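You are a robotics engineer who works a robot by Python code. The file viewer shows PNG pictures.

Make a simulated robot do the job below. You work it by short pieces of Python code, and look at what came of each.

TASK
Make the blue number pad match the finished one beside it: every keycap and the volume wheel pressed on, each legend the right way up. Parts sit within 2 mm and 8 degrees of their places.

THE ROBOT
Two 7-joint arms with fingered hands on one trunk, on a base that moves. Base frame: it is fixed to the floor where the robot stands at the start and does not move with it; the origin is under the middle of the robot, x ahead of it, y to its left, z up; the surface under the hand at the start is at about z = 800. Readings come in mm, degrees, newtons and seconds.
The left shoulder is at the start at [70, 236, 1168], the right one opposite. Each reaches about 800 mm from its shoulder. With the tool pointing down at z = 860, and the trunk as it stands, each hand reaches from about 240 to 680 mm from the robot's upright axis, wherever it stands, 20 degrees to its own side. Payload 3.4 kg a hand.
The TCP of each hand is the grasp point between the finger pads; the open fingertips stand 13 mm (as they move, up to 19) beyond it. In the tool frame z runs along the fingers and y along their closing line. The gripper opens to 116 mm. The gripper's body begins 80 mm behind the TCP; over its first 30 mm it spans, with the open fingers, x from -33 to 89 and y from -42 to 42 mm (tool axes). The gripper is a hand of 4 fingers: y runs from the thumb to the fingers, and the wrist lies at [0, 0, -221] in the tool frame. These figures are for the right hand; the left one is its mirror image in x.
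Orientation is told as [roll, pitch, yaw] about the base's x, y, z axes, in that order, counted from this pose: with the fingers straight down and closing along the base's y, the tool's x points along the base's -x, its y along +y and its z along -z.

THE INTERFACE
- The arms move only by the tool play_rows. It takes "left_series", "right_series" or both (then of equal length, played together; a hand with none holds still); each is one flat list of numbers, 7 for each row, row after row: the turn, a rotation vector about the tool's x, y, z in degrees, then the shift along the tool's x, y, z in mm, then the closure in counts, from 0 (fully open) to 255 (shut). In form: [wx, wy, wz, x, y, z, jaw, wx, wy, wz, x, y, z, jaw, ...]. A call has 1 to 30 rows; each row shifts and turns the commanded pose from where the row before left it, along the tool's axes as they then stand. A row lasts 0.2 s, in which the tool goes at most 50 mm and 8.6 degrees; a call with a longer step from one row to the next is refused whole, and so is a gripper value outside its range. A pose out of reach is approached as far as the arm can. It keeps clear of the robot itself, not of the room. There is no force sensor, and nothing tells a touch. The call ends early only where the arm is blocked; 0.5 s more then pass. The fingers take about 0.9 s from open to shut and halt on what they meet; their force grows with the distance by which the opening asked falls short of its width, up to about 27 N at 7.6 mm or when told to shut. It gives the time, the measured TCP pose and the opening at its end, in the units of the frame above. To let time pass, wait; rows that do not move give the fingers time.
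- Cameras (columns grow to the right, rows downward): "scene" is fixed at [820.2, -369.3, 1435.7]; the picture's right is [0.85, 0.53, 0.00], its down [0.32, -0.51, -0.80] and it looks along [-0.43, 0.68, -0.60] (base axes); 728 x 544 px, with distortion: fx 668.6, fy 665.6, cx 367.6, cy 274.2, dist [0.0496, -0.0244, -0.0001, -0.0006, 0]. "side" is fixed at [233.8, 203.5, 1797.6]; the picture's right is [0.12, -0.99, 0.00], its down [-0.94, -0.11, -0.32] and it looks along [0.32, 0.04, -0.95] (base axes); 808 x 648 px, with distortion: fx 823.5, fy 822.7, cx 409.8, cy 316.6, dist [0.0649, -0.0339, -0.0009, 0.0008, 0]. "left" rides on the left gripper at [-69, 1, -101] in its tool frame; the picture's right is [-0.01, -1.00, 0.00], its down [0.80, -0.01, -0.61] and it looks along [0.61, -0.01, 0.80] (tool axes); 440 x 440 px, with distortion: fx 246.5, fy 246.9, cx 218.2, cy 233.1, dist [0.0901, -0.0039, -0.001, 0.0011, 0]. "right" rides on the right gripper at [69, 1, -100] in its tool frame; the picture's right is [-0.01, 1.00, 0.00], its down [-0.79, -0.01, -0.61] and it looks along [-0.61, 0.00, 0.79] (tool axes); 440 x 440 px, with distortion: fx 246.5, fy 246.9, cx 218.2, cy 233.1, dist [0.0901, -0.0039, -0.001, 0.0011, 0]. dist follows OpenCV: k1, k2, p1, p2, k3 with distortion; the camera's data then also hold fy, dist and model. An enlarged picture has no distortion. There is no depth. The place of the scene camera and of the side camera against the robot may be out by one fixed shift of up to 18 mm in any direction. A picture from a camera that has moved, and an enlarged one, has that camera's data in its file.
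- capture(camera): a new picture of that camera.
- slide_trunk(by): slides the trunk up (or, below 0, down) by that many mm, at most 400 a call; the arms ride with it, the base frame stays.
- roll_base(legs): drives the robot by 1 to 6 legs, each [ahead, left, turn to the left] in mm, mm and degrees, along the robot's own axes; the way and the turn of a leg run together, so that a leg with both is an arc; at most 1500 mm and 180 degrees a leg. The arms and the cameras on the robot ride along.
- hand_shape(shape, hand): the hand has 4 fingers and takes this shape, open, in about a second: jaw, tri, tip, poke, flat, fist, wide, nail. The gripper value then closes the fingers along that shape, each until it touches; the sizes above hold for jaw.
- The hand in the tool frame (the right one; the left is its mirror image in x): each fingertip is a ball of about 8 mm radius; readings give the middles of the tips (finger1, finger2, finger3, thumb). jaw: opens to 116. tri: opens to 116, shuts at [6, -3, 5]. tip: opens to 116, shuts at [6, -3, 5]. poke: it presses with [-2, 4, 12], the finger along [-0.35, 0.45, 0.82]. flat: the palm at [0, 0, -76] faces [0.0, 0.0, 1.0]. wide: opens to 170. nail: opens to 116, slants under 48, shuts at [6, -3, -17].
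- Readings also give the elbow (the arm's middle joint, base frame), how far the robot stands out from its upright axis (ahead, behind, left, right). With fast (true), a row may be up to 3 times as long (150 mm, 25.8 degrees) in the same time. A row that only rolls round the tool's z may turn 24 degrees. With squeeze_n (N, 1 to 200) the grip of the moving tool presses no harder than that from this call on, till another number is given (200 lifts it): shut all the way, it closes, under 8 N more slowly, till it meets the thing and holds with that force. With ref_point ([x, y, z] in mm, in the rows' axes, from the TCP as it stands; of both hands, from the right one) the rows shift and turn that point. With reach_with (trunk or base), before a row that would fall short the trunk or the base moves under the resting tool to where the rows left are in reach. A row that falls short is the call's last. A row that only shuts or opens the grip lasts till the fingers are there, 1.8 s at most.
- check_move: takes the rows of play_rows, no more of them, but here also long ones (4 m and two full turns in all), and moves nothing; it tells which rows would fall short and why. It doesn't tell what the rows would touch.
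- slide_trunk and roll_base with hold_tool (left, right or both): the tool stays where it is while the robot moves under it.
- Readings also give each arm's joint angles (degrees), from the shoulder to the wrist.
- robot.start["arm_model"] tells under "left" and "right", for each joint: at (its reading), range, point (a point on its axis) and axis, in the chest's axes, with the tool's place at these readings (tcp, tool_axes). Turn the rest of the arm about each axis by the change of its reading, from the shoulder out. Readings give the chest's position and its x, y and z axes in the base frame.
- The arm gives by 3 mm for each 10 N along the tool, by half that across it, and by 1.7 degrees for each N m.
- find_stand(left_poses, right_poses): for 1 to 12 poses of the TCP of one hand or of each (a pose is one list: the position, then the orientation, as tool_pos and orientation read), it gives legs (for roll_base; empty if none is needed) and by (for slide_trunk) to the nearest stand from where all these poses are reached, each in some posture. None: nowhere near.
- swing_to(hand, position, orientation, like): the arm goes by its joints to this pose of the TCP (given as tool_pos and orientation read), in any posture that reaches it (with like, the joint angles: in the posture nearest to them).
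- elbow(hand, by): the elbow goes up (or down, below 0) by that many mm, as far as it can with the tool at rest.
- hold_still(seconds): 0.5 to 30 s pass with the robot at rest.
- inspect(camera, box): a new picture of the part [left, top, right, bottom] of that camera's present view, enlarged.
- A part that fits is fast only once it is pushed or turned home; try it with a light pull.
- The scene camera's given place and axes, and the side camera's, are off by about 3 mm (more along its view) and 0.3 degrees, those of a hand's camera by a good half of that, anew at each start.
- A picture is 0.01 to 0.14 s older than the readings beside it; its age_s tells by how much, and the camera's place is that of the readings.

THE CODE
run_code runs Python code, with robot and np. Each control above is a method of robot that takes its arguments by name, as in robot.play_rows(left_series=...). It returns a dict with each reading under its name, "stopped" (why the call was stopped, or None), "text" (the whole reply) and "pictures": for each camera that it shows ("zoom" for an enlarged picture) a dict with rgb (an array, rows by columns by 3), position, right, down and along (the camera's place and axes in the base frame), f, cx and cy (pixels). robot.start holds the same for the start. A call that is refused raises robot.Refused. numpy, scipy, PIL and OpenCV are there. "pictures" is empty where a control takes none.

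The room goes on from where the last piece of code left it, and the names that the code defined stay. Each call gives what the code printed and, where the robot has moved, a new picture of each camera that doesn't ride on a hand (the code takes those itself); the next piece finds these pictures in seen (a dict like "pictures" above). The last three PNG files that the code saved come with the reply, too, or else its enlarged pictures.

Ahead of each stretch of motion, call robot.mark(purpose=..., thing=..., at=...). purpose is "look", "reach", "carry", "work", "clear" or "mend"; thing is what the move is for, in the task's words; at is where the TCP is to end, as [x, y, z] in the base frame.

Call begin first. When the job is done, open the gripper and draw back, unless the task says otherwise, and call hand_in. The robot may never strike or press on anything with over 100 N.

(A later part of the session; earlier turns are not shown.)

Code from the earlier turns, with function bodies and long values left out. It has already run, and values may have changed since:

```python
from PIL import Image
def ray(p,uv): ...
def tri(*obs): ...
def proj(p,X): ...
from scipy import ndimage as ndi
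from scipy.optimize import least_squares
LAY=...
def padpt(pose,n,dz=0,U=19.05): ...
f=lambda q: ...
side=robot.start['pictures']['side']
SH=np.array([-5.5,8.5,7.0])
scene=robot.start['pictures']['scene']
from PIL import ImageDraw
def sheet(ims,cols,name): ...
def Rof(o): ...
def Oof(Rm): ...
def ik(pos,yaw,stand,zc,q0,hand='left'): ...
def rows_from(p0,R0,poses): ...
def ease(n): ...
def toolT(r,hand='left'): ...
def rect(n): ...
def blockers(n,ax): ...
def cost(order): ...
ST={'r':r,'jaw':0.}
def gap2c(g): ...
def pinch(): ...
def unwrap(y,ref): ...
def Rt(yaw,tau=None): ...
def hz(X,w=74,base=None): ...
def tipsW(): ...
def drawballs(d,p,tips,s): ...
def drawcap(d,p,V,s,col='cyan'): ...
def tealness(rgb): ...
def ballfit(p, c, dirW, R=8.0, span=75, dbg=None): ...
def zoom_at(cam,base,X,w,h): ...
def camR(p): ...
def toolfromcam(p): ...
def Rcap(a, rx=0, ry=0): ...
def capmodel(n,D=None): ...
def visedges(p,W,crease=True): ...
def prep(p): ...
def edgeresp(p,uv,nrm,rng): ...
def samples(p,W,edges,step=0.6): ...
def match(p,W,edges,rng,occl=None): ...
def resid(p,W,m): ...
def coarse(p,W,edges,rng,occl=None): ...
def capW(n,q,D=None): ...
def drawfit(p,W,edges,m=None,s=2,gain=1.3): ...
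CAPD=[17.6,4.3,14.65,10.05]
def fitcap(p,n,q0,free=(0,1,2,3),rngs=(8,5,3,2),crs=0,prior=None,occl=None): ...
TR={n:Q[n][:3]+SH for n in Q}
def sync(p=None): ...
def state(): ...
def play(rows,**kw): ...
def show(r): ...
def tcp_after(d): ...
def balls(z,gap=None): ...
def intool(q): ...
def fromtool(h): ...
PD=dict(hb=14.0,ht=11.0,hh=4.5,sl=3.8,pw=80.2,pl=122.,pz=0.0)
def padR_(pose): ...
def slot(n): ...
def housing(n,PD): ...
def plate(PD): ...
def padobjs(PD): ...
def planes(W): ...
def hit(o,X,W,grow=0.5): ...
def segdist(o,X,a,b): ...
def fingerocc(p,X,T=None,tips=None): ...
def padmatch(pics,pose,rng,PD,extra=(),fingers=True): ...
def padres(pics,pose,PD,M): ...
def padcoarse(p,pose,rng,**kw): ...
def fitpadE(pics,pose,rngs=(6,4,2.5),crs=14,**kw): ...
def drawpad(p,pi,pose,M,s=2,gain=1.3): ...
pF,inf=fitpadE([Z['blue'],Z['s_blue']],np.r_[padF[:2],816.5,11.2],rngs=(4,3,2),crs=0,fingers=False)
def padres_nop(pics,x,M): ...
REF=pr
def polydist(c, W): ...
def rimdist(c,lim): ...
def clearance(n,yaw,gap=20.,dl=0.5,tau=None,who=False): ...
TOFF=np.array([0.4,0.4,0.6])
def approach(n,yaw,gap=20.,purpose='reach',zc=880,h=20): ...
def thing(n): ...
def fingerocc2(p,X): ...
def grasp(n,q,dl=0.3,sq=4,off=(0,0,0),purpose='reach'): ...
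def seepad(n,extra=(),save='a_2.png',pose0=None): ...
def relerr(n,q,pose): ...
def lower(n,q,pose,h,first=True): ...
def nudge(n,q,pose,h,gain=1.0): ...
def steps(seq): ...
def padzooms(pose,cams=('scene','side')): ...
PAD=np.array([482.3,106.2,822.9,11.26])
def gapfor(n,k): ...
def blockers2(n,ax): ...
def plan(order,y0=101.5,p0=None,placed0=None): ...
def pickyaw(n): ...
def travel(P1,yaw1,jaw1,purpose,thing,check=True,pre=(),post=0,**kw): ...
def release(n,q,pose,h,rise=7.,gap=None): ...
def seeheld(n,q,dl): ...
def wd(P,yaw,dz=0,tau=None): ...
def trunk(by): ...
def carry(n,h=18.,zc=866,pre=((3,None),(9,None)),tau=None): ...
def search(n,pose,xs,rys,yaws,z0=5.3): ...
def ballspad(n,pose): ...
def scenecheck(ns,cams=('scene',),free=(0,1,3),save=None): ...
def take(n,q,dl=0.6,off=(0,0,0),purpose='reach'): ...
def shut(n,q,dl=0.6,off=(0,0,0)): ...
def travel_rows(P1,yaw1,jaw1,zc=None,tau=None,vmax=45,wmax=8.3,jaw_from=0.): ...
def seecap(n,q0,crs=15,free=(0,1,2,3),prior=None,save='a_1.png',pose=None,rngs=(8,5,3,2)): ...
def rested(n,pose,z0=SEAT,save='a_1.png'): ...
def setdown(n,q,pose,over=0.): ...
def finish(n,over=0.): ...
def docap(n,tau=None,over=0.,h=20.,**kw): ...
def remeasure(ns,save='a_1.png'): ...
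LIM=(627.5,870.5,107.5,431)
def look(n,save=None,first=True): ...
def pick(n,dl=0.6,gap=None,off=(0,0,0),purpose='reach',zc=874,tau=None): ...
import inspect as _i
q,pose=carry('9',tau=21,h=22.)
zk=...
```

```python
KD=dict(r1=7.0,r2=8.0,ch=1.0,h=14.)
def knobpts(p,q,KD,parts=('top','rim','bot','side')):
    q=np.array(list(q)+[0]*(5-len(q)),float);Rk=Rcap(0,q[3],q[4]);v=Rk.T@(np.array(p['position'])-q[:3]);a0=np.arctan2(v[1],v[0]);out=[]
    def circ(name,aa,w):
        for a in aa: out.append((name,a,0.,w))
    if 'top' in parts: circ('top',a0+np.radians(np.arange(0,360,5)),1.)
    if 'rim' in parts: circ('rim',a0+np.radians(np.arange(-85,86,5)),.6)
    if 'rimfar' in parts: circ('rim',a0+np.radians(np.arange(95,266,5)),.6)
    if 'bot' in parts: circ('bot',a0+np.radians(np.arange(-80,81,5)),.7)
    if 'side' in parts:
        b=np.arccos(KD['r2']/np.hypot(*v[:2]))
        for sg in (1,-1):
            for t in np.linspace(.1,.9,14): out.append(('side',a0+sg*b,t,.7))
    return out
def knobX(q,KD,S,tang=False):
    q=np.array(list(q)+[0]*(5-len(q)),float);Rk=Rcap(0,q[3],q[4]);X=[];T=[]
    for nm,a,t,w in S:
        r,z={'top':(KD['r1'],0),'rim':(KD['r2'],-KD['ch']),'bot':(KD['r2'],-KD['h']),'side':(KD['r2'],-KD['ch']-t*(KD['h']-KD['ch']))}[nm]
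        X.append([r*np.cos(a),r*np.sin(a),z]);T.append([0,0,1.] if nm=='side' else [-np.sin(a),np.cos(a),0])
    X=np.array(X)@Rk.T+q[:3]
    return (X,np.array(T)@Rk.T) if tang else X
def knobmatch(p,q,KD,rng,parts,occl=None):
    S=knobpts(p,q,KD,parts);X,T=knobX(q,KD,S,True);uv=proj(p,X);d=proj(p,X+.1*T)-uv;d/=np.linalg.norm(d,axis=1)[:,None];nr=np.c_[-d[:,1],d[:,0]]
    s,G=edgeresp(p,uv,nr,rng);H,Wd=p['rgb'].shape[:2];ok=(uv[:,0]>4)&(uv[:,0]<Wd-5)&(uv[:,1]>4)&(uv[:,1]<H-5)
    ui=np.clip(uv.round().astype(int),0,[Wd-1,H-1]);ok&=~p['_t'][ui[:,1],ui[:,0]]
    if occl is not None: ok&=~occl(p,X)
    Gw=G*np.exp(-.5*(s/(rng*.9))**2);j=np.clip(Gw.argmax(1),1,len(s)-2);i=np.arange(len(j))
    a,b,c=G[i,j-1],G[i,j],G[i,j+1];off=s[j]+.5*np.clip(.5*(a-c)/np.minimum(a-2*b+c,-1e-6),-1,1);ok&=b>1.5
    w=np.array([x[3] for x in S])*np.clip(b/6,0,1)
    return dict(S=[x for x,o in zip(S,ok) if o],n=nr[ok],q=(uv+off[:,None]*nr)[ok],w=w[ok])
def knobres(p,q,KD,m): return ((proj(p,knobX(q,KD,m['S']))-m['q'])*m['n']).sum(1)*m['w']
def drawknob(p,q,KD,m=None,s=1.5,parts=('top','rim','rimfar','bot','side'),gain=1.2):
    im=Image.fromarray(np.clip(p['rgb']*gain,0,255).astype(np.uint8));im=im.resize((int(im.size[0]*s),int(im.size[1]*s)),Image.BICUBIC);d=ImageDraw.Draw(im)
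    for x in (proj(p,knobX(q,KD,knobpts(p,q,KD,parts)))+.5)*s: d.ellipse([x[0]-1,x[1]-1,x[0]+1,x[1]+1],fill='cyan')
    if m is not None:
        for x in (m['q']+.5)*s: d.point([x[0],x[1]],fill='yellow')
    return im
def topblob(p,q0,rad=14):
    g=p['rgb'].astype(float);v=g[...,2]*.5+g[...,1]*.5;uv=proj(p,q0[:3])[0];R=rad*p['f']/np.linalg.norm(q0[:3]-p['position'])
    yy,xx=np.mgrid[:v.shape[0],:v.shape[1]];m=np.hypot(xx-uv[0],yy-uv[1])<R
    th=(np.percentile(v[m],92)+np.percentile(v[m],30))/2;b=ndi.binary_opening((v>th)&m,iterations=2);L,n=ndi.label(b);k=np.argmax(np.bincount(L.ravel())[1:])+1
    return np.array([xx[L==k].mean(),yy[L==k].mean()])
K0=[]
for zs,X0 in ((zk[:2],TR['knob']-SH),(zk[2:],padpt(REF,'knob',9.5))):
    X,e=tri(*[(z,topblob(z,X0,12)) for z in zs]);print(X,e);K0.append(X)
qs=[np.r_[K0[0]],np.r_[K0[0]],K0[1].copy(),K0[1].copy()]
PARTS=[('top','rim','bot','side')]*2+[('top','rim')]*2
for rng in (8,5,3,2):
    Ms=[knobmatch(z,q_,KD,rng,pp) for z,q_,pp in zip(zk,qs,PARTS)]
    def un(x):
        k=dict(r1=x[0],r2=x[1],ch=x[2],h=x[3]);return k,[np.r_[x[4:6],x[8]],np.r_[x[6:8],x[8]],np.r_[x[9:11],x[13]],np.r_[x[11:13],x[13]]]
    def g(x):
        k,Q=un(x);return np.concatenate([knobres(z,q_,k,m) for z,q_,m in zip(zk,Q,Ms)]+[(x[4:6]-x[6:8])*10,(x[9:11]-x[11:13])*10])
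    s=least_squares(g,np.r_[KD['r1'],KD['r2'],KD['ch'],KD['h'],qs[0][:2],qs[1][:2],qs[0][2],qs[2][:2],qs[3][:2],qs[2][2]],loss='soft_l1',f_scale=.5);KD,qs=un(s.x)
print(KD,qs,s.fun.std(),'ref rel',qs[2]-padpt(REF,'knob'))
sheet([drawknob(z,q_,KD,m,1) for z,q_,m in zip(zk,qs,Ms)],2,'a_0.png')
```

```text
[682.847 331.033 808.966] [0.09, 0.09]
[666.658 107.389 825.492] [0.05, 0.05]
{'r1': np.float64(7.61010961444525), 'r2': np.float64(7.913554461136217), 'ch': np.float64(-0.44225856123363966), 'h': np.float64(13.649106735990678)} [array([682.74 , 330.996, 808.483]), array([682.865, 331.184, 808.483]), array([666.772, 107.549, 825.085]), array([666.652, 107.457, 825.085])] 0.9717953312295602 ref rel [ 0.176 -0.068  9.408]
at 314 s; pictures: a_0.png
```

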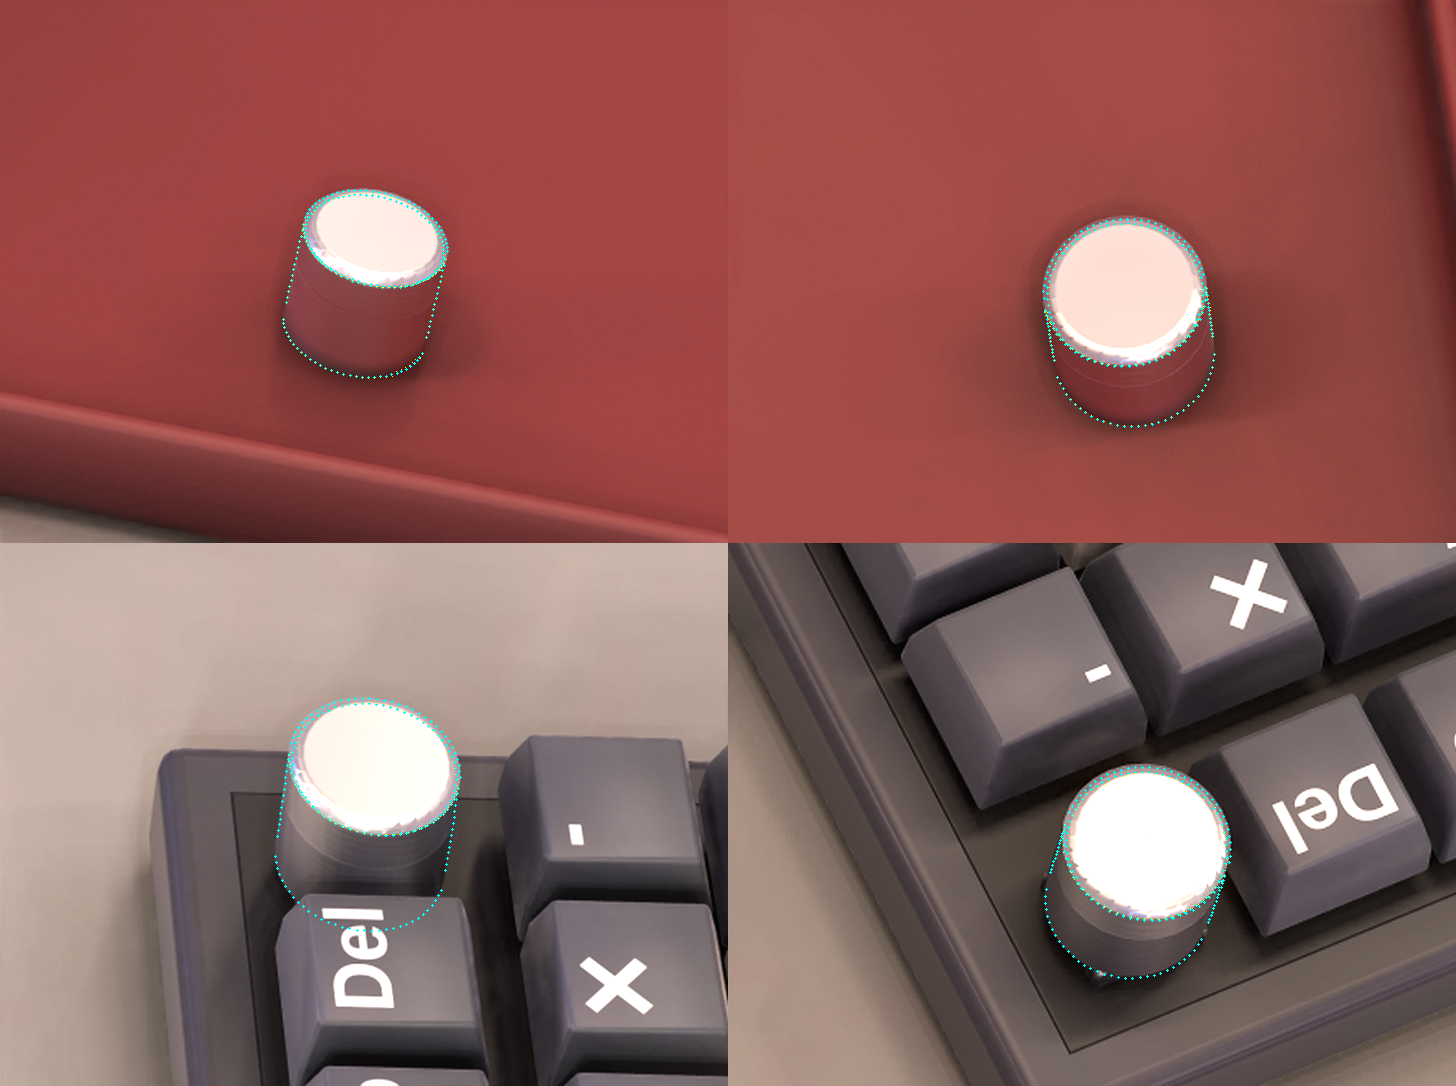

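```python
KD=dict(r1=6.9,r2=7.95,ch=0.9,h=15.)
qs=[q_+[0,0,1.34] for q_ in qs]
def knobpts(p,q,KD,parts=('top','rim','bot','side')):
    q=np.array(list(q)+[0]*(5-len(q)),float);Rk=Rcap(0,q[3],q[4]);v=Rk.T@(np.array(p['position'])-q[:3]);a0=np.arctan2(v[1],v[0]);out=[]
    def circ(name,aa,w):
        for a in aa: out.append((name,a,0.,w))
    if 'top' in parts: circ('top',a0+np.radians(np.arange(0,360,5)),1.)
    if 'topside' in parts: circ('top',a0+np.radians(np.r_[np.arange(60,131,5),-np.arange(60,131,5)]),1.)
    if 'rim' in parts: circ('rim',a0+np.radians(np.arange(-85,86,5)),.6)
    if 'rimfar' in parts: circ('rim',a0+np.radians(np.arange(95,266,5)),.6)
    if 'bot' in parts: circ('bot',a0+np.radians(np.arange(-80,81,5)),.7)
    if 'side' in parts:
        b=np.arccos(KD['r2']/np.hypot(*v[:2]))
        for sg in (1,-1):
            for t in np.linspace(.1,.9,14): out.append(('side',a0+sg*b,t,.7))
    return out
ims=[]
for z,q_ in zip(zk,qs):
    c=proj(z,q_-[0,0,5])[0].astype(int);im=drawknob(z,q_,KD,None,3,gain=1.0);ims.append(im.crop((c[0]*3-380,c[1]*3-380,c[0]*3+380,c[1]*3+380)))
sheet(ims,2,'a_0.png')
```

```text
at 314 s; pictures: a_0.png
```

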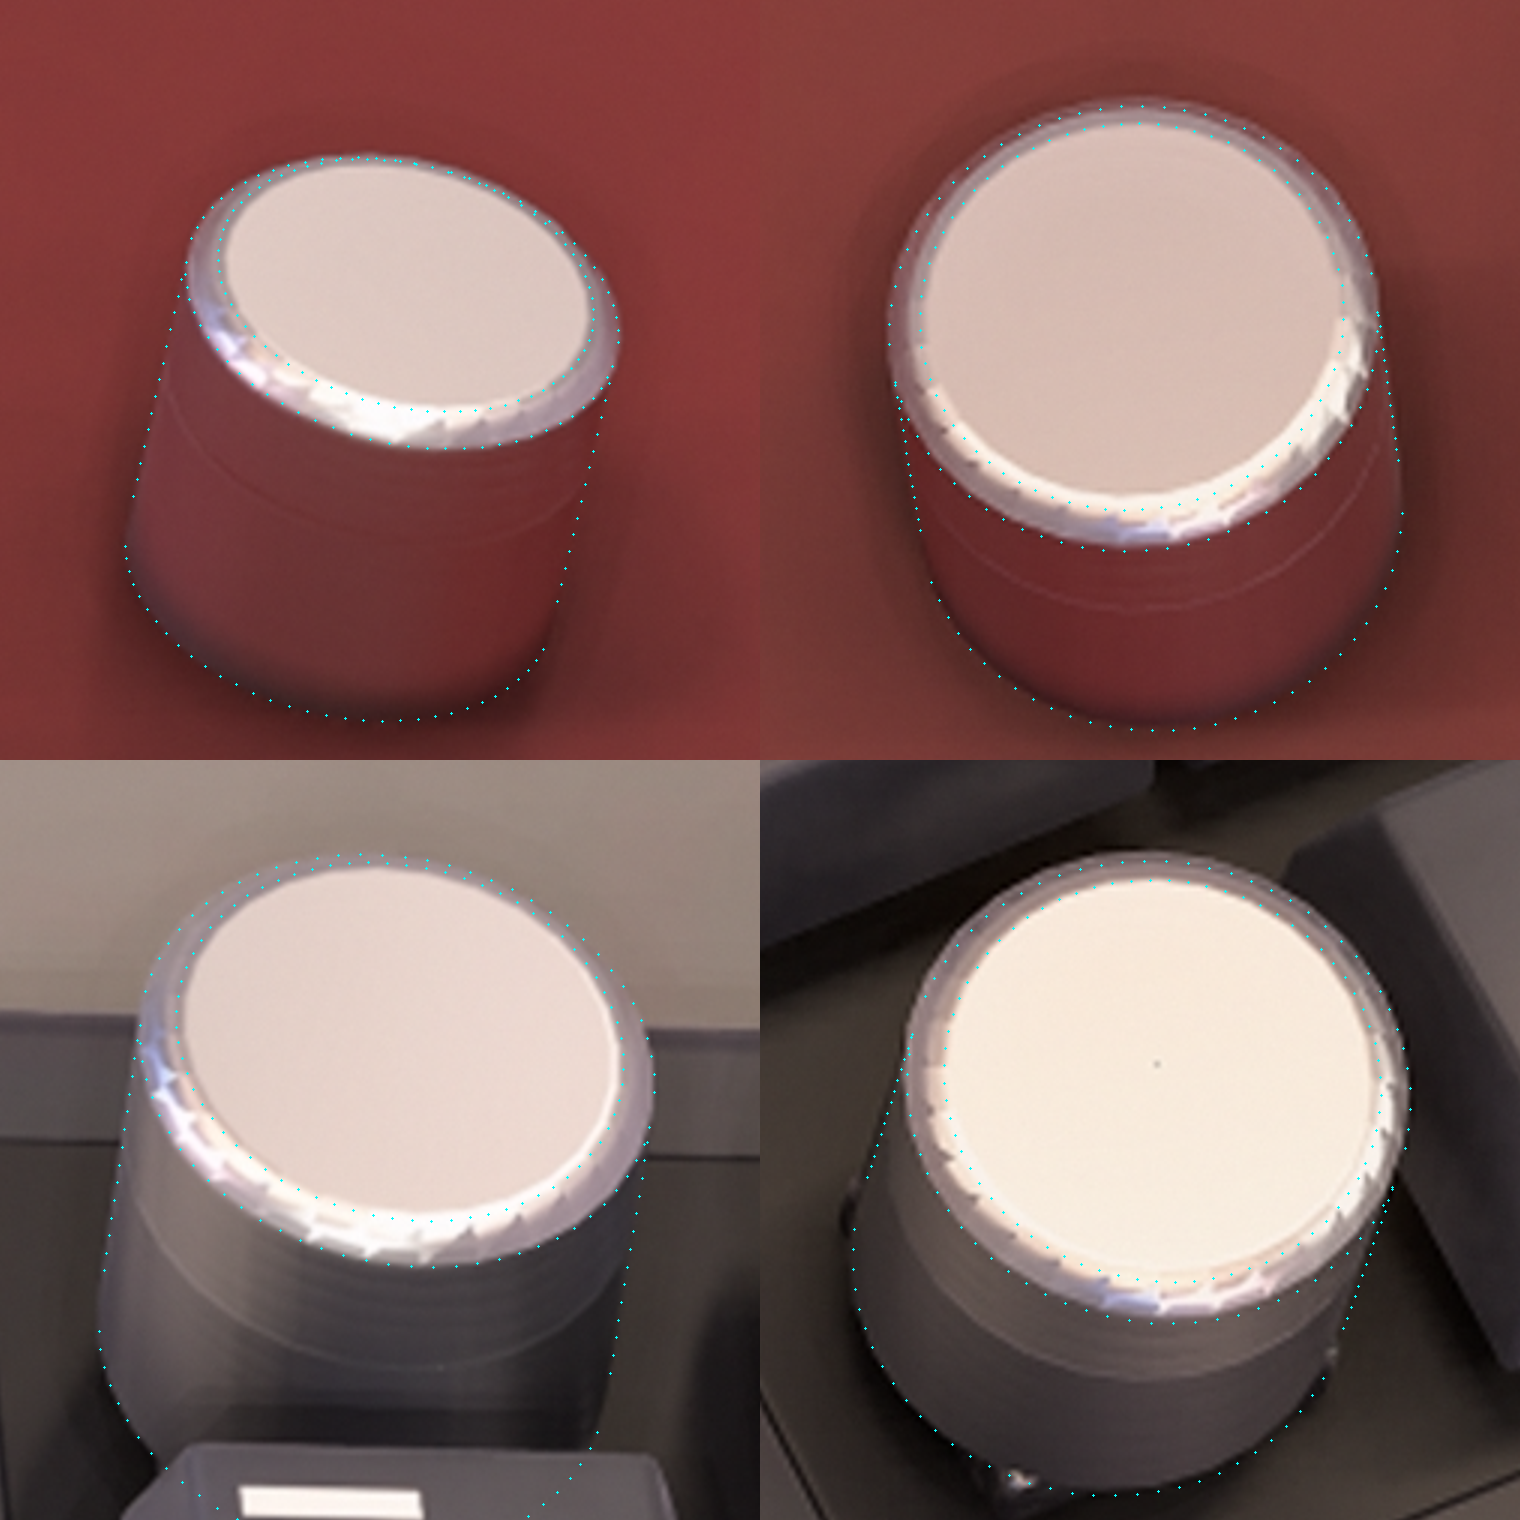

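```python
KD=dict(r1=6.7,r2=7.95,ch=0.8,h=14.8)
pose=ST['pad']
z1=hz(padpt(pose,'knob',0),74,ST['pic']);z2=zoom_at('scene',scene,padpt(pF,'knob',0),60,45)
Image.fromarray(np.clip(z1['rgb']*1.3,0,255).astype(np.uint8)).resize((880,880),Image.BICUBIC).save('a_0.png');Image.fromarray(z2['rgb']).save('a_1.png');Image.fromarray(ST['pic']['rgb']).resize((880,880),Image.BICUBIC).save('a_2.png')
print(proj(z1,padpt(pose,'knob',3.1))*2,proj(z2,padpt(pF,'knob',3.1)))
KT=qs[0]*.5+qs[1]*.5+SH-[0,0,.1];print(KT,CAPD,LAY['knob'],LAY['-'],LAY['Del'])
print(pinch(),ST['yaw'],[ (y,round(wd(KT,y))) for y in range(-80,100,20)],wd(padpt(PAD,'knob',20),-37))
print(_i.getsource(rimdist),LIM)
```

```text
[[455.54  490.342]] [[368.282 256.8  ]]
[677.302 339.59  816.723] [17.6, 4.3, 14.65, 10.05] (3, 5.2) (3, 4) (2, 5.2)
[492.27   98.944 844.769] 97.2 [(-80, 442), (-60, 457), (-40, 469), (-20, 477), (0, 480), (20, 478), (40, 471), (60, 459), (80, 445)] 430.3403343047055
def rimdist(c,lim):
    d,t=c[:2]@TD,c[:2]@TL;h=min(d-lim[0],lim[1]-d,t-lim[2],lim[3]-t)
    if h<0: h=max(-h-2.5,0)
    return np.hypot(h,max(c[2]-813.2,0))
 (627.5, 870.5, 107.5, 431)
at 314 s; pictures: a_0.png, a_1.png, a_2.png
```

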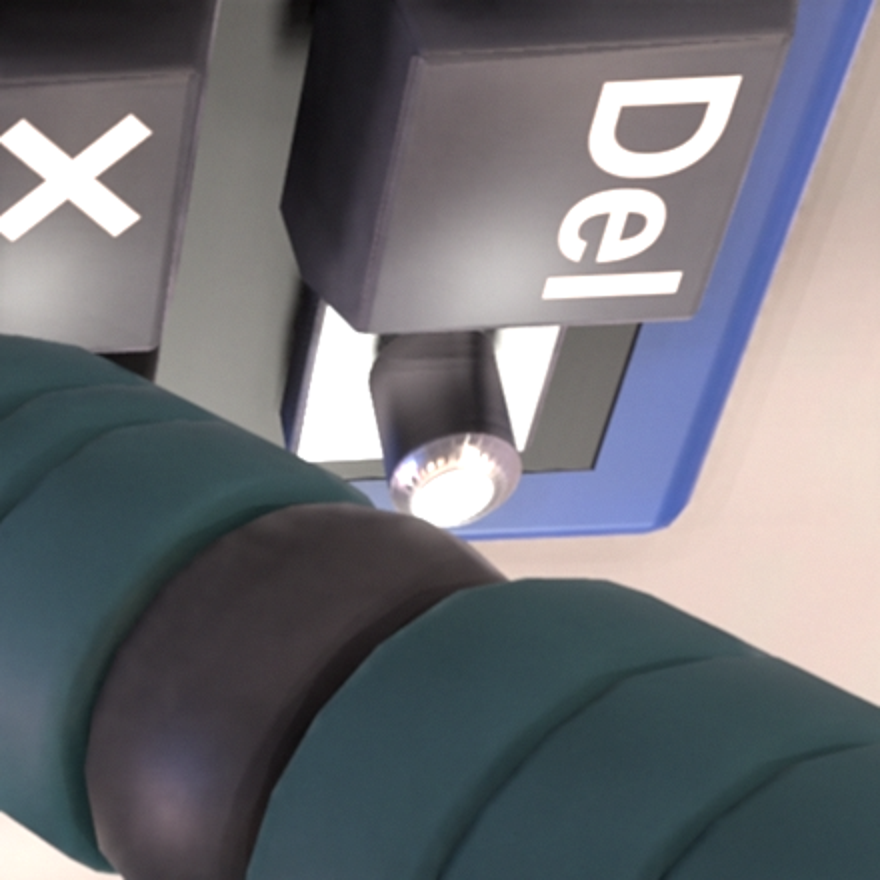

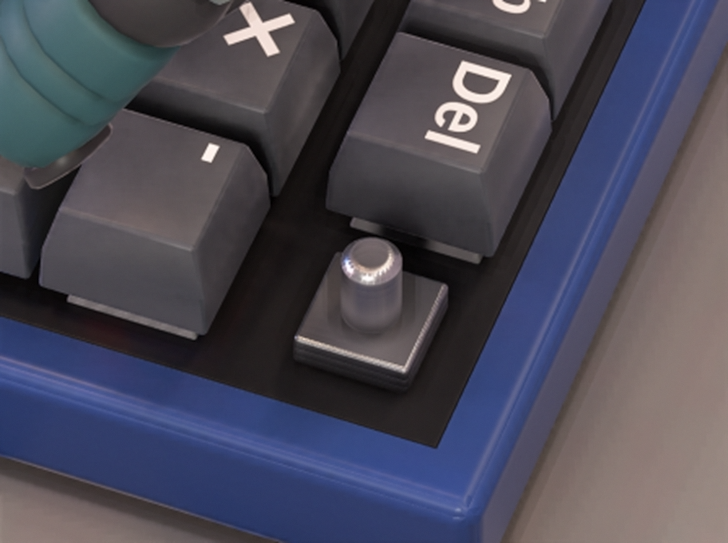

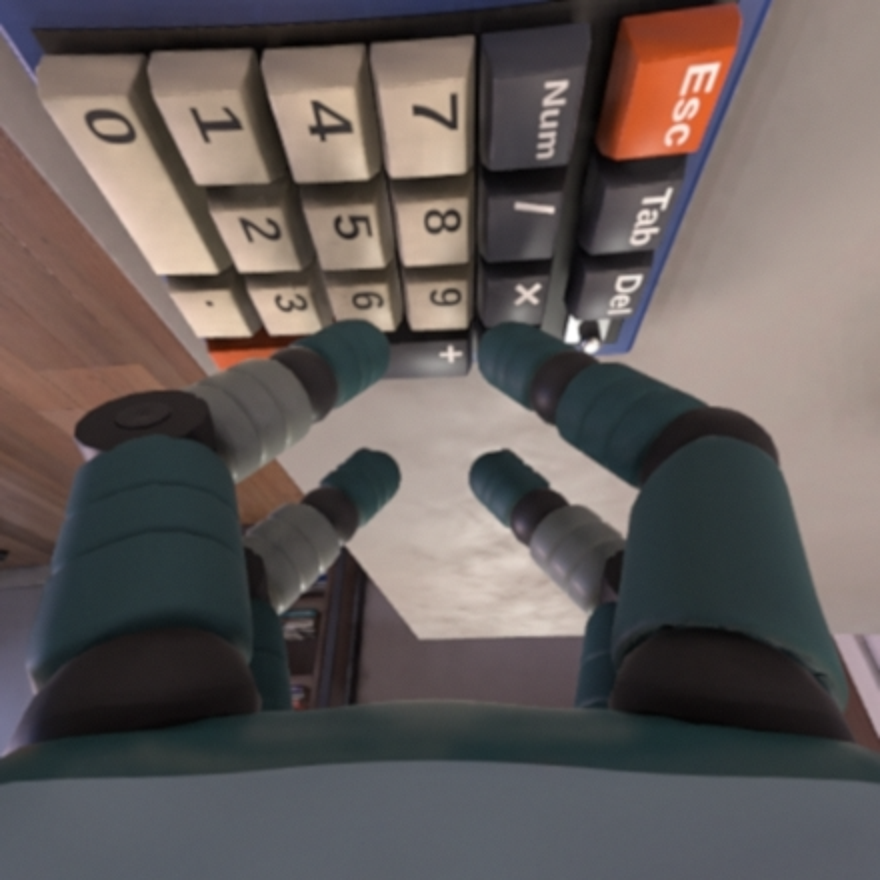

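```python
zk2=[zoom_at('scene',scene,qs[0]-[0,0,6],40,30),zoom_at('side',side,qs[1]-[0,0,6],40,32),zoom_at('scene',scene,qs[2]-[0,0,6],40,30),zoom_at('side',side,qs[3]-[0,0,6],40,32)]
for z,q_ in zip(zk2,qs):
    q_=q_.copy()
    for parts in (('rim','rimfar'),('side',),('topside',)):
        k=dict(KD);qq=q_.copy();key='r1' if parts==('topside',) else 'r2'
        for rng in (4,3,2):
            m=knobmatch(z,qq,k,rng,parts)
            def g(x):
                kk=dict(k);kk[key]=x[0];return np.r_[knobres(z,np.r_[x[1:3],qq[2]],kk,m),(x[1:3]-q_[:2])*.3]
            s=least_squares(g,np.r_[k[key],qq[:2]],loss='soft_l1',f_scale=.5);k[key]=s.x[0];qq[:2]=s.x[1:]
        print(parts,round(k[key],3),(qq-q_).round(2),round(s.fun.std(),2),len(m['w']))
TR['knob']=KT.copy()
print([(y,clearance('knob',y,22.,-2.5)) for y in (0,15,30,45)])
print([ (j['range']) for j in robot.start['arm_model']['left']['joints']] if 'joints' in robot.start['arm_model']['left'] else robot.start['arm_model']['left'])
print(thing('knob'))
```

```text
('rim', 'rimfar') 8.021 [0.04 0.   0.  ] 0.32 70
('side',) 7.933 [0.04 0.01 0.  ] 0.38 28
('topside',) 6.674 [ 0.08 -0.02  0.  ] 0.15 30
('rim', 'rimfar') 7.994 [0.16 0.06 0.  ] 0.46 70
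('side',) 7.983 [-0.    0.01  0.  ] 0.51 28
('topside',) 6.697 [0.23 0.08 0.  ] 0.41 30
('rim', 'rimfar') 7.943 [-0.04 -0.08  0.  ] 0.38 70
('side',) 7.964 [-0.05 -0.02  0.  ] 0.34 28
('topside',) 6.715 [0.07 0.02 0.  ] 0.33 30
('rim', 'rimfar') 8.005 [0.22 0.08 0.  ] 0.18 70
('side',) 7.871 [0.   0.02 0.  ] 0.44 28
('topside',) 6.851 [-0.07  0.07  0.  ] 0.67 30
[(0, [(4.9, 'rim'), (19.7, 'rim')]), (15, [(4.7, 'rim'), (10.1, 'rim')]), (30, [(5.8, 'rim'), (3.4, 'rim')]), (45, [(8.1, 'rim'), (3.1, 'rim')])]
{'at': [40.07, 111.96, -27.01, 112.67, -68.71, 96.91, -78.32], 'range': [[-66.0, 170.0], [-23.0, 147.0], [-147.0, 147.0], [2.0, 144.0], [-164.0, 164.0], [-115.0, 115.0], [-172.0, 172.0]], 'point': [[67.4, 167.2, 0.5], [67.4, 234.1, 0.6], [47.6, 310.2, 24.2], [28.7, 492.5, 86.4], [127.2, 499.4, 108.8], [327.8, 458.0, 134.3], [328.0, 458.1, 79.3]], 'axis': [[0.0, -1.0, -0.0017], [0.7638, -0.0011, 0.6455], [0.2414, -0.927, -0.2872], [0.1864, 0.3347, -0.9237], [-0.9718, 0.2009, -0.1233], [0.2021, 0.9794, 0.0025], [-0.0035, -0.0019, 1.0]], 'slides': [False, False, False, False, False, False, False], 'tcp': [328.6, 458.4, -87.1], 'tool_axes': [[-1.0, -0.0003, -0.0035], [-0.0003, 1.0, 0.0019], [0.0035, 0.0019, -1.0]]}
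volume wheel
at 314 s; pictures: 958_zoom.png, 959_zoom.png, 960_zoom.png
```

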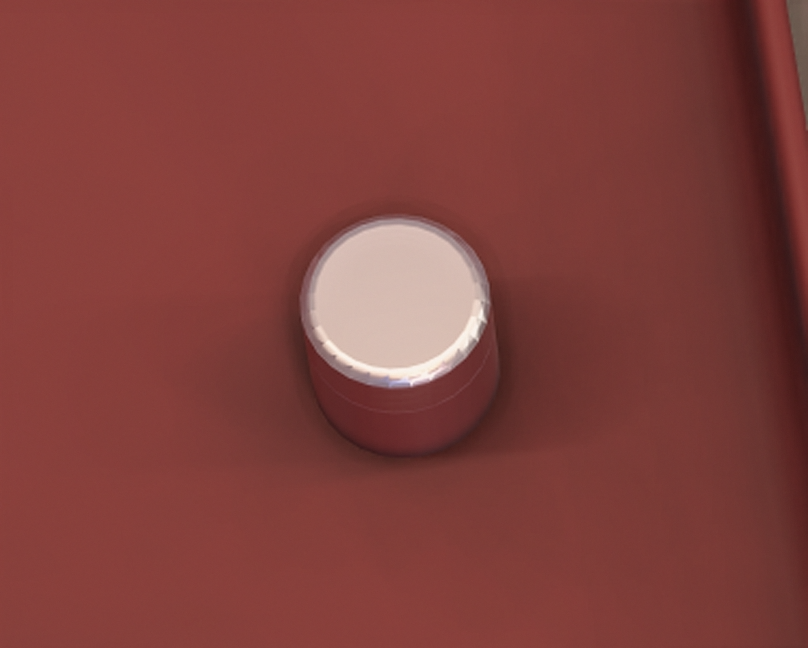

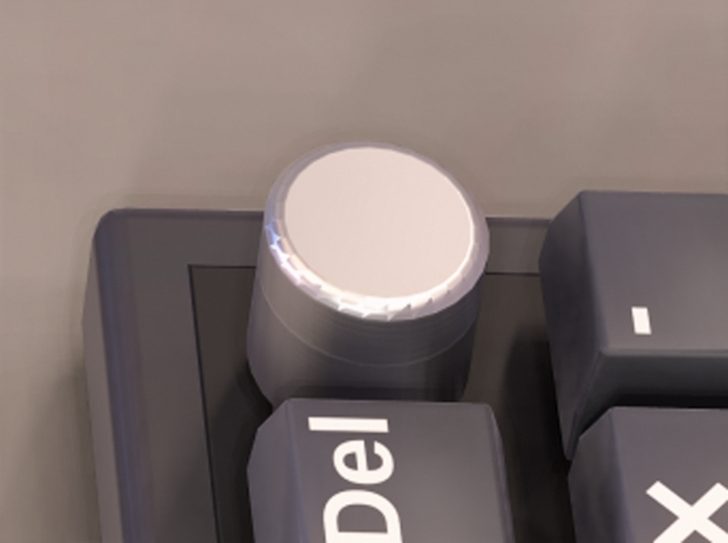

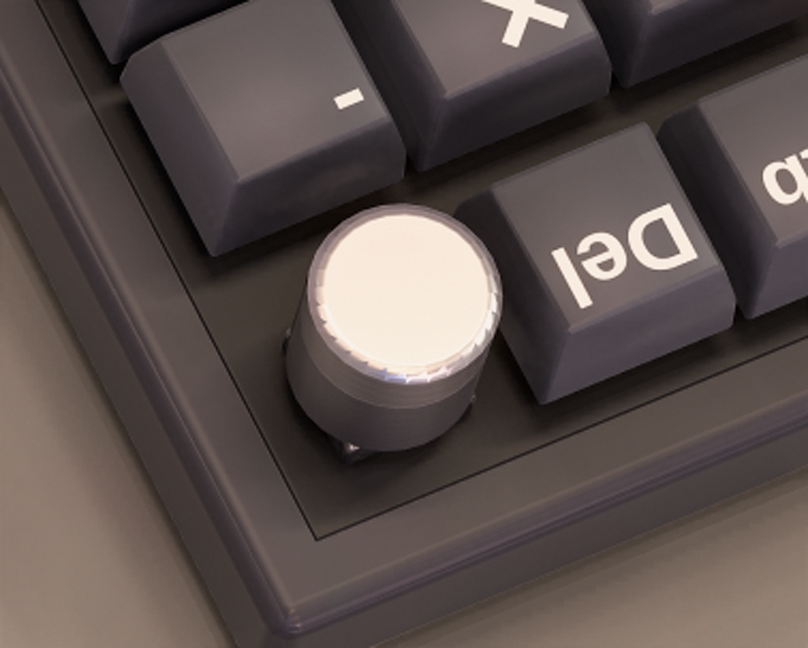

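```python
KD=dict(r1=6.7,r2=8.0,ch=0.8,h=14.8)
def seeknob(q0,blob=False,free=(0,1,2),parts=('topside','rim','rimfar','bot','side'),rngs=(8,5,3,2),save='a_1.png',extra=None,prior=None):
    q=np.array(list(q0)+[0]*(5-len(q0)),float);free=list(free)
    z=hz(q[:3]-[0,0,6],80,ST['pic'])
    if blob:
        o,d=ray(z,topblob(z,q[:3],13));q[:3]=o+d*((q[2]-o[2])/d[2])
    qp=q.copy()
    def occ(p,X):
        m=fingerocc2(p,X)
        if extra is not None: m|=extra(p,X)
        return m
    for rng in rngs:
        m=knobmatch(z,q,KD,rng,parts,occ)
        def g(x):
            qq=q.copy();qq[free]=x;r=knobres(z,qq,KD,m);return r if prior is None else np.r_[r,(qq-qp)*prior]
        s=least_squares(g,q[free],loss='soft_l1',f_scale=.5,max_nfev=20);q[free]=s.x
    inf=dict(rms=float(s.fun.std()),n=len(m['w']),sd=np.sqrt(np.diag(np.linalg.pinv(s.jac.T@s.jac))),m=m)
    print(' see knob',q.round(2),'rms %.2f'%inf['rms'],'n',inf['n'],'sd',inf['sd'].round(2),'pinch-knob',(pinch()-q[:3]).round(2))
    if save: drawknob(z,q,KD,m,2).save(save)
    ST['z']=z;return q,inf
travel(KT+TOFF+[0,0,20],15.,gap2c(22.5),'reach',thing('knob'),zc=874,tau=20)
qk,inf=seeknob(KT+TOFF,blob=True)
```

```text
t 317.1 pinch [680.64 341.89 838.83] read [680.7 342.7 839.7] ori [-0.18 20.1  15.  ] gap 21.7 q [ 59  59 -75  80 -88  88 -41] 
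 see knob [678.21 340.31 817.     0.     0.  ] rms 0.47 n 161 sd [0.14 0.04 0.19] pinch-knob [ 2.44  1.58 21.83]
at 317 s; pictures: scene, side, a_1.png
```

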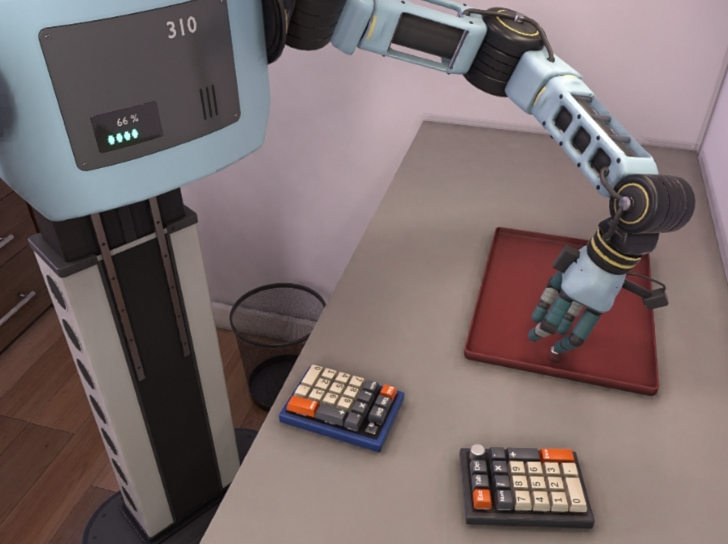

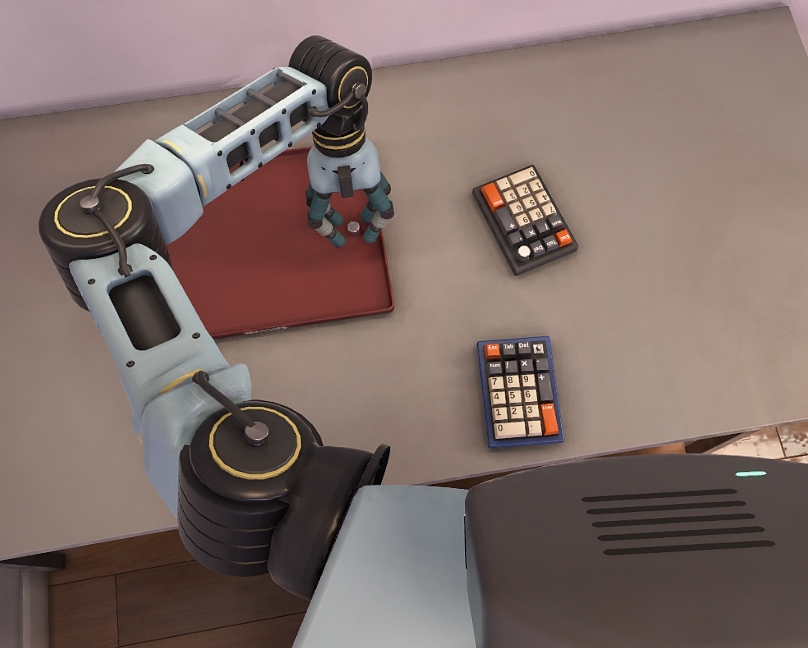

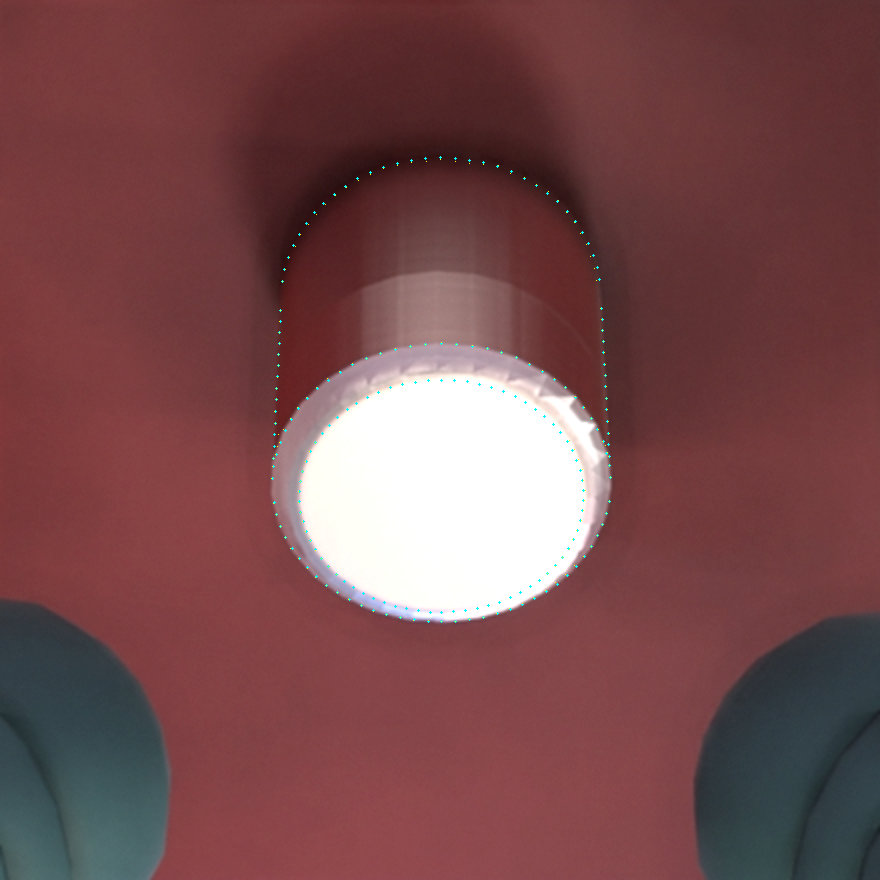

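```python
DLK=-2.8
d=qk[:3]+[0,0,DLK+.3]-pinch()
robot.mark(purpose='reach',thing=thing('knob'),at=tcp_after(d))
play(steps([([d[0]*.7,d[1]*.7,d[2]*.45],0,None),([d[0]*.3,d[1]*.3,d[2]*.42],0,None),([0,0,d[2]*.13],0,None)]))
qk,inf=seeknob(pinch()-[0,0,DLK+.3],blob=True)
```

```text
t 318.1 pinch [675.93 341.46 813.86] read [676.6 339.9 813.6] ori [-0.29 19.91 14.93] gap 21.7 q [ 56  57 -76  78 -89  85 -42] 
 see knob [677.04 341.17 817.78   0.     0.  ] rms 0.60 n 161 sd [0.13 0.03 0.14] pinch-knob [-1.11  0.29 -3.92]
at 318 s; pictures: scene, side, a_1.png
```

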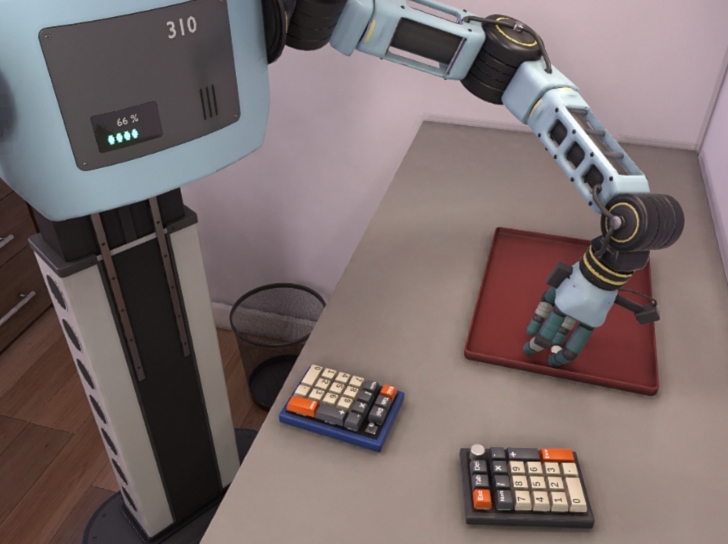

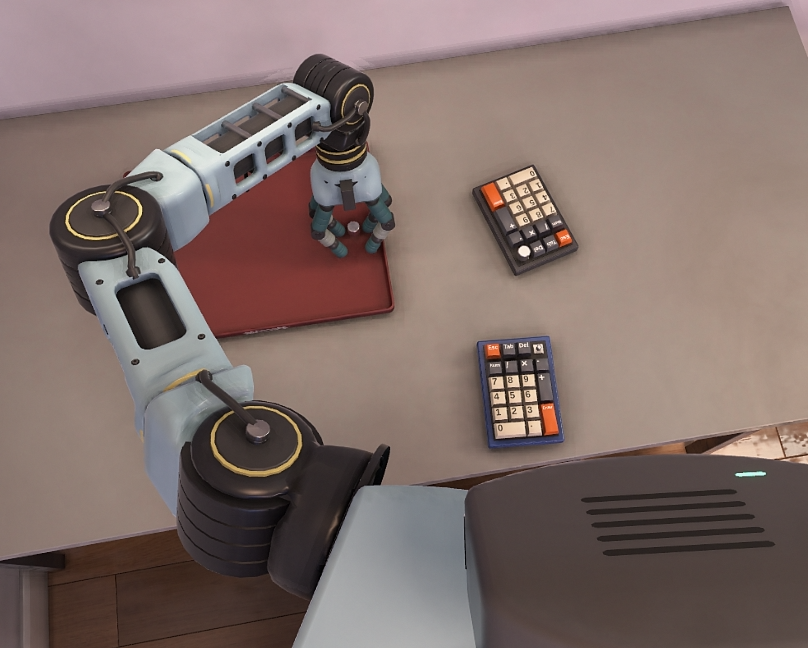

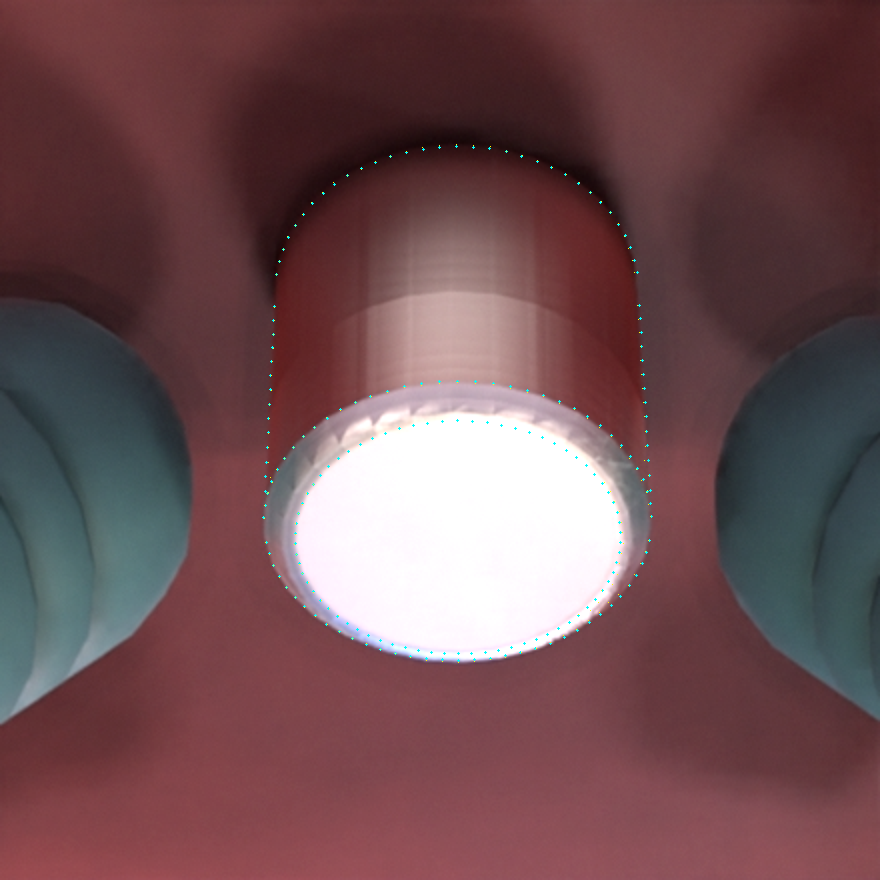

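```python
for parts in (('side','rim'),('topside','rim'),('rim','rimfar'),('side','rim','bot')):
    print(parts);seeknob(qk[:3],parts=parts,rngs=(3,2),save=None)
z=ST['z'];print(balls(hz(pinch(),130,ST['pic'])).round(2))
zs=zoom_at('side',side,KT-SH,80,64);zc_=zoom_at('scene',scene,KT-SH,72,54)
Image.fromarray(zs['rgb']).save('a_0.png');Image.fromarray(zc_['rgb']).save('a_1.png')
```

```text
('side', 'rim')
 see knob [676.34 341.01 817.04   0.     0.  ] rms 0.37 n 63 sd [0.25 0.07 0.3 ] pinch-knob [-0.41  0.45 -3.19]
('topside', 'rim')
 see knob [677.74 341.3  818.63   0.     0.  ] rms 0.65 n 65 sd [0.27 0.07 0.31] pinch-knob [-1.81  0.16 -4.77]
('rim', 'rimfar')
 see knob [676.75 341.14 817.52   0.     0.  ] rms 0.26 n 70 sd [0.21 0.06 0.22] pinch-knob [-0.82  0.32 -3.67]
('side', 'rim', 'bot')
 see knob [676.74 341.12 817.41   0.     0.  ] rms 0.45 n 96 sd [0.22 0.06 0.28] pinch-knob [-0.8   0.34 -3.56]
[[-18.86  18.63   4.97]
 [-18.6  -19.44   4.71]]
at 318 s; pictures: a_0.png, a_1.png
```

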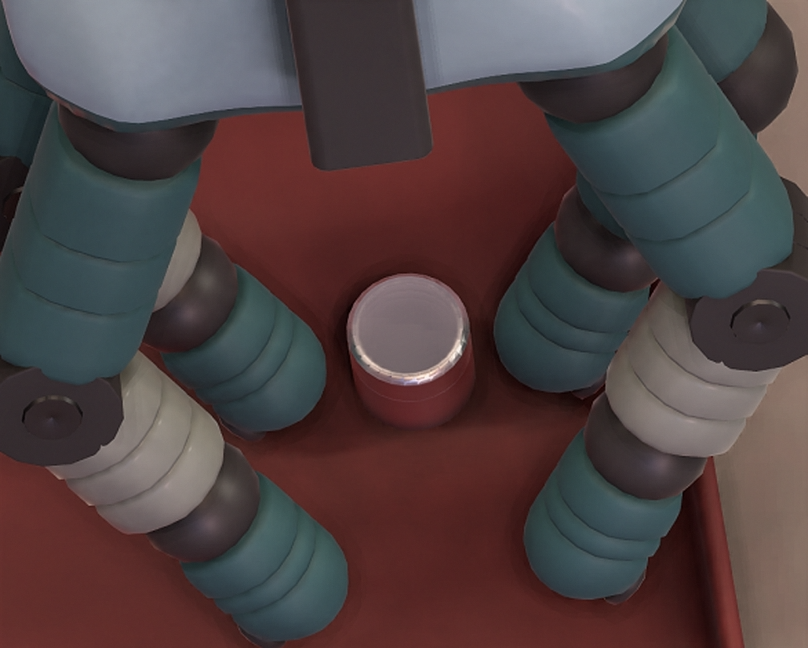

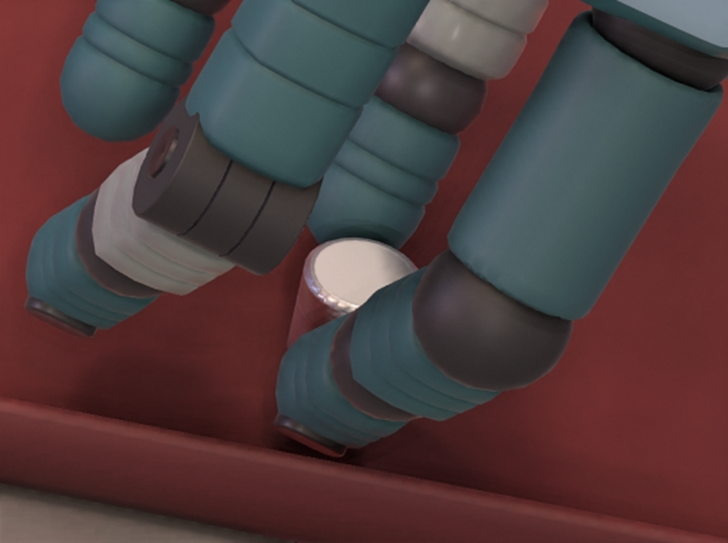

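```python
p,Rm=state();g=ST['r']['left_finger_gap']/2+8
zs=zoom_at('side',side,KT-SH,70,56)
qs1=qs[1].copy()
for rng in (6,4,2):
    m=knobmatch(zs,qs1,KD,rng,('rim','rimfar'))
    s=least_squares(lambda x:knobres(zs,np.r_[x,qs1[2]],KD,m),qs1[:2],loss='soft_l1',f_scale=.5);qs1[:2]=s.x
print(qs1,s.fun.std())
im=drawknob(zs,qs1,KD,m,1.5);dr=ImageDraw.Draw(im);B=[]
for sg in (1,-1):
    c0=qs1+[-1,0,-3.5]+Rm[:,1]*sg*g
    c,pts,res=ballfit(zs,c0,Rm@np.array([0,-sg*.8,.6]),span=70);B.append(c);print(c-qs1,res.std())
    for x in (pts+.5)*1.5: dr.ellipse([x[0]-1,x[1]-1,x[0]+1,x[1]+1],fill='yellow')
im.save('a_0.png')
mid=(B[0]+B[1])/2;o=np.array(zs['position']);dv=(mid-o)/np.linalg.norm(mid-o)
hv=pinch()-np.array(ST['pic']['position']);hv/=np.linalg.norm(hv)
e0=np.array([-.8,.34,-3.56])
A=np.c_[dv,-hv];x=np.linalg.lstsq(A,e0-(mid-qs1),rcond=None)[0];print('side',mid-qs1+x[0]*dv,'hand',e0+x[1]*hv,x,np.linalg.norm(B[0]-B[1]))
```

```text
[683.093 331.239 809.823] 0.23815048891896165
[-6.441 18.143 -3.847] 0.05288665452754811
[  3.397 -18.768  -3.696] 0.055490769272988405
side [-1.317 -0.254 -4.227] hand [-1.433  0.167 -4.225] [0.503 0.935] 38.199874161790085
at 318 s; pictures: a_0.png
```

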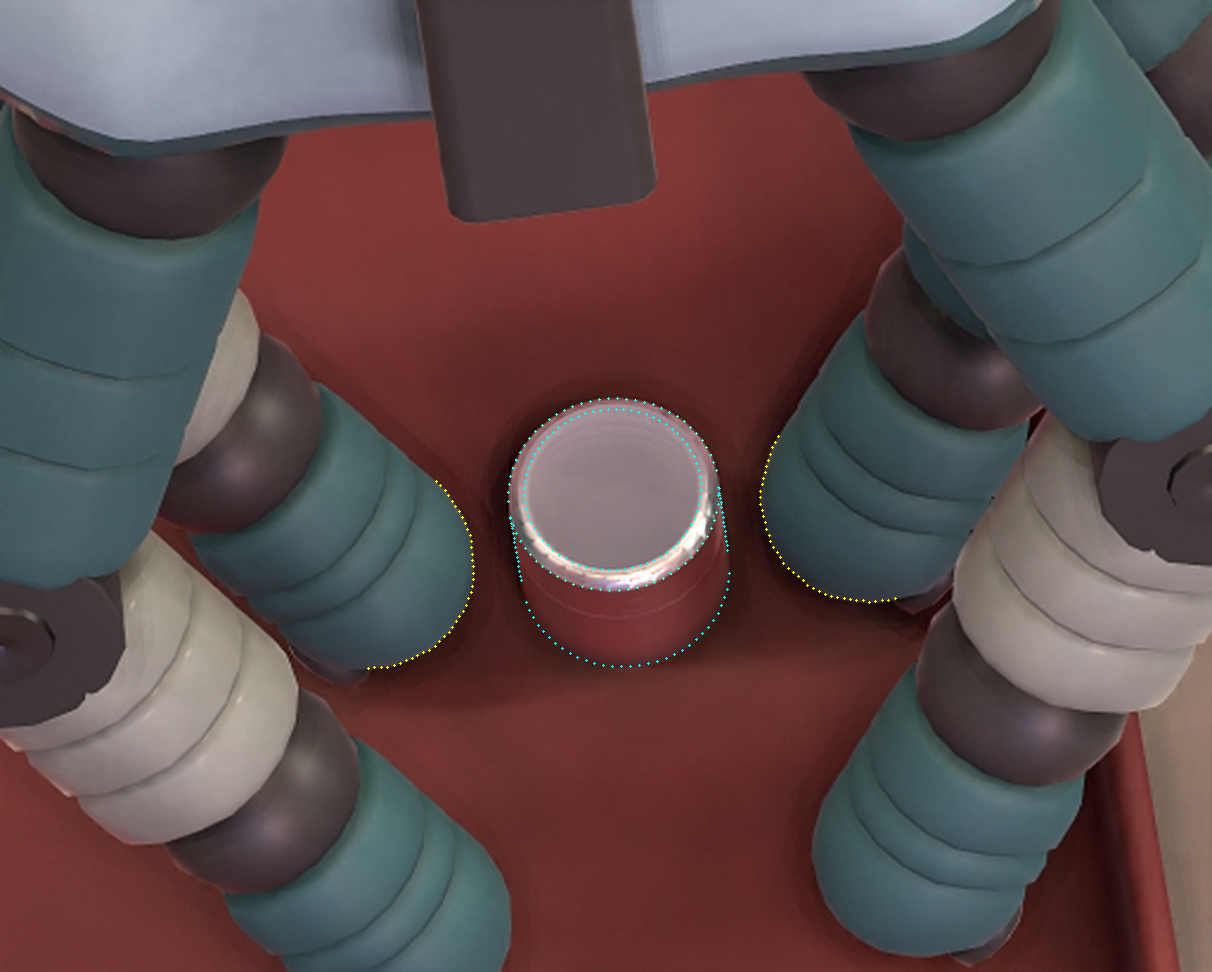

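```python
d=np.array([1.4,.2,.9])
robot.mark(purpose='reach',thing=thing('knob'),at=tcp_after(d))
play(steps([(d,0,None),([0,0,0],0,255)]),squeeze_n=2)
qk,inf=seeknob(pinch()+[0,0,3.3],blob=True,free=range(5),prior=np.array([0,0,0,.4,.4]))
p,Rm=state();HK=Rm.T@(qk[:3]-p);print(HK,ST['r']['left_fingertips'])
```

```text
t 319.4 pinch [677.07 339.51 815.51] read [677.8 340.  815.9] ori [-0.23 19.88 14.98] gap 8.0 q [ 57  57 -76  78 -89  86 -42] 
 see knob [682.44 340.93 821.05  -1.03   6.77] rms 0.89 n 104 sd [0.22 0.08 0.22 0.33 0.46] pinch-knob [-5.37 -1.41 -5.54]
[-22.337  -0.053  -2.099] [[-19.8, 13.8, 5.5], [19.0, 7.3, 3.9], [19.2, -7.0, 3.2], [-19.5, -13.9, 4.9]]
at 319 s; pictures: scene, side, a_1.png
```

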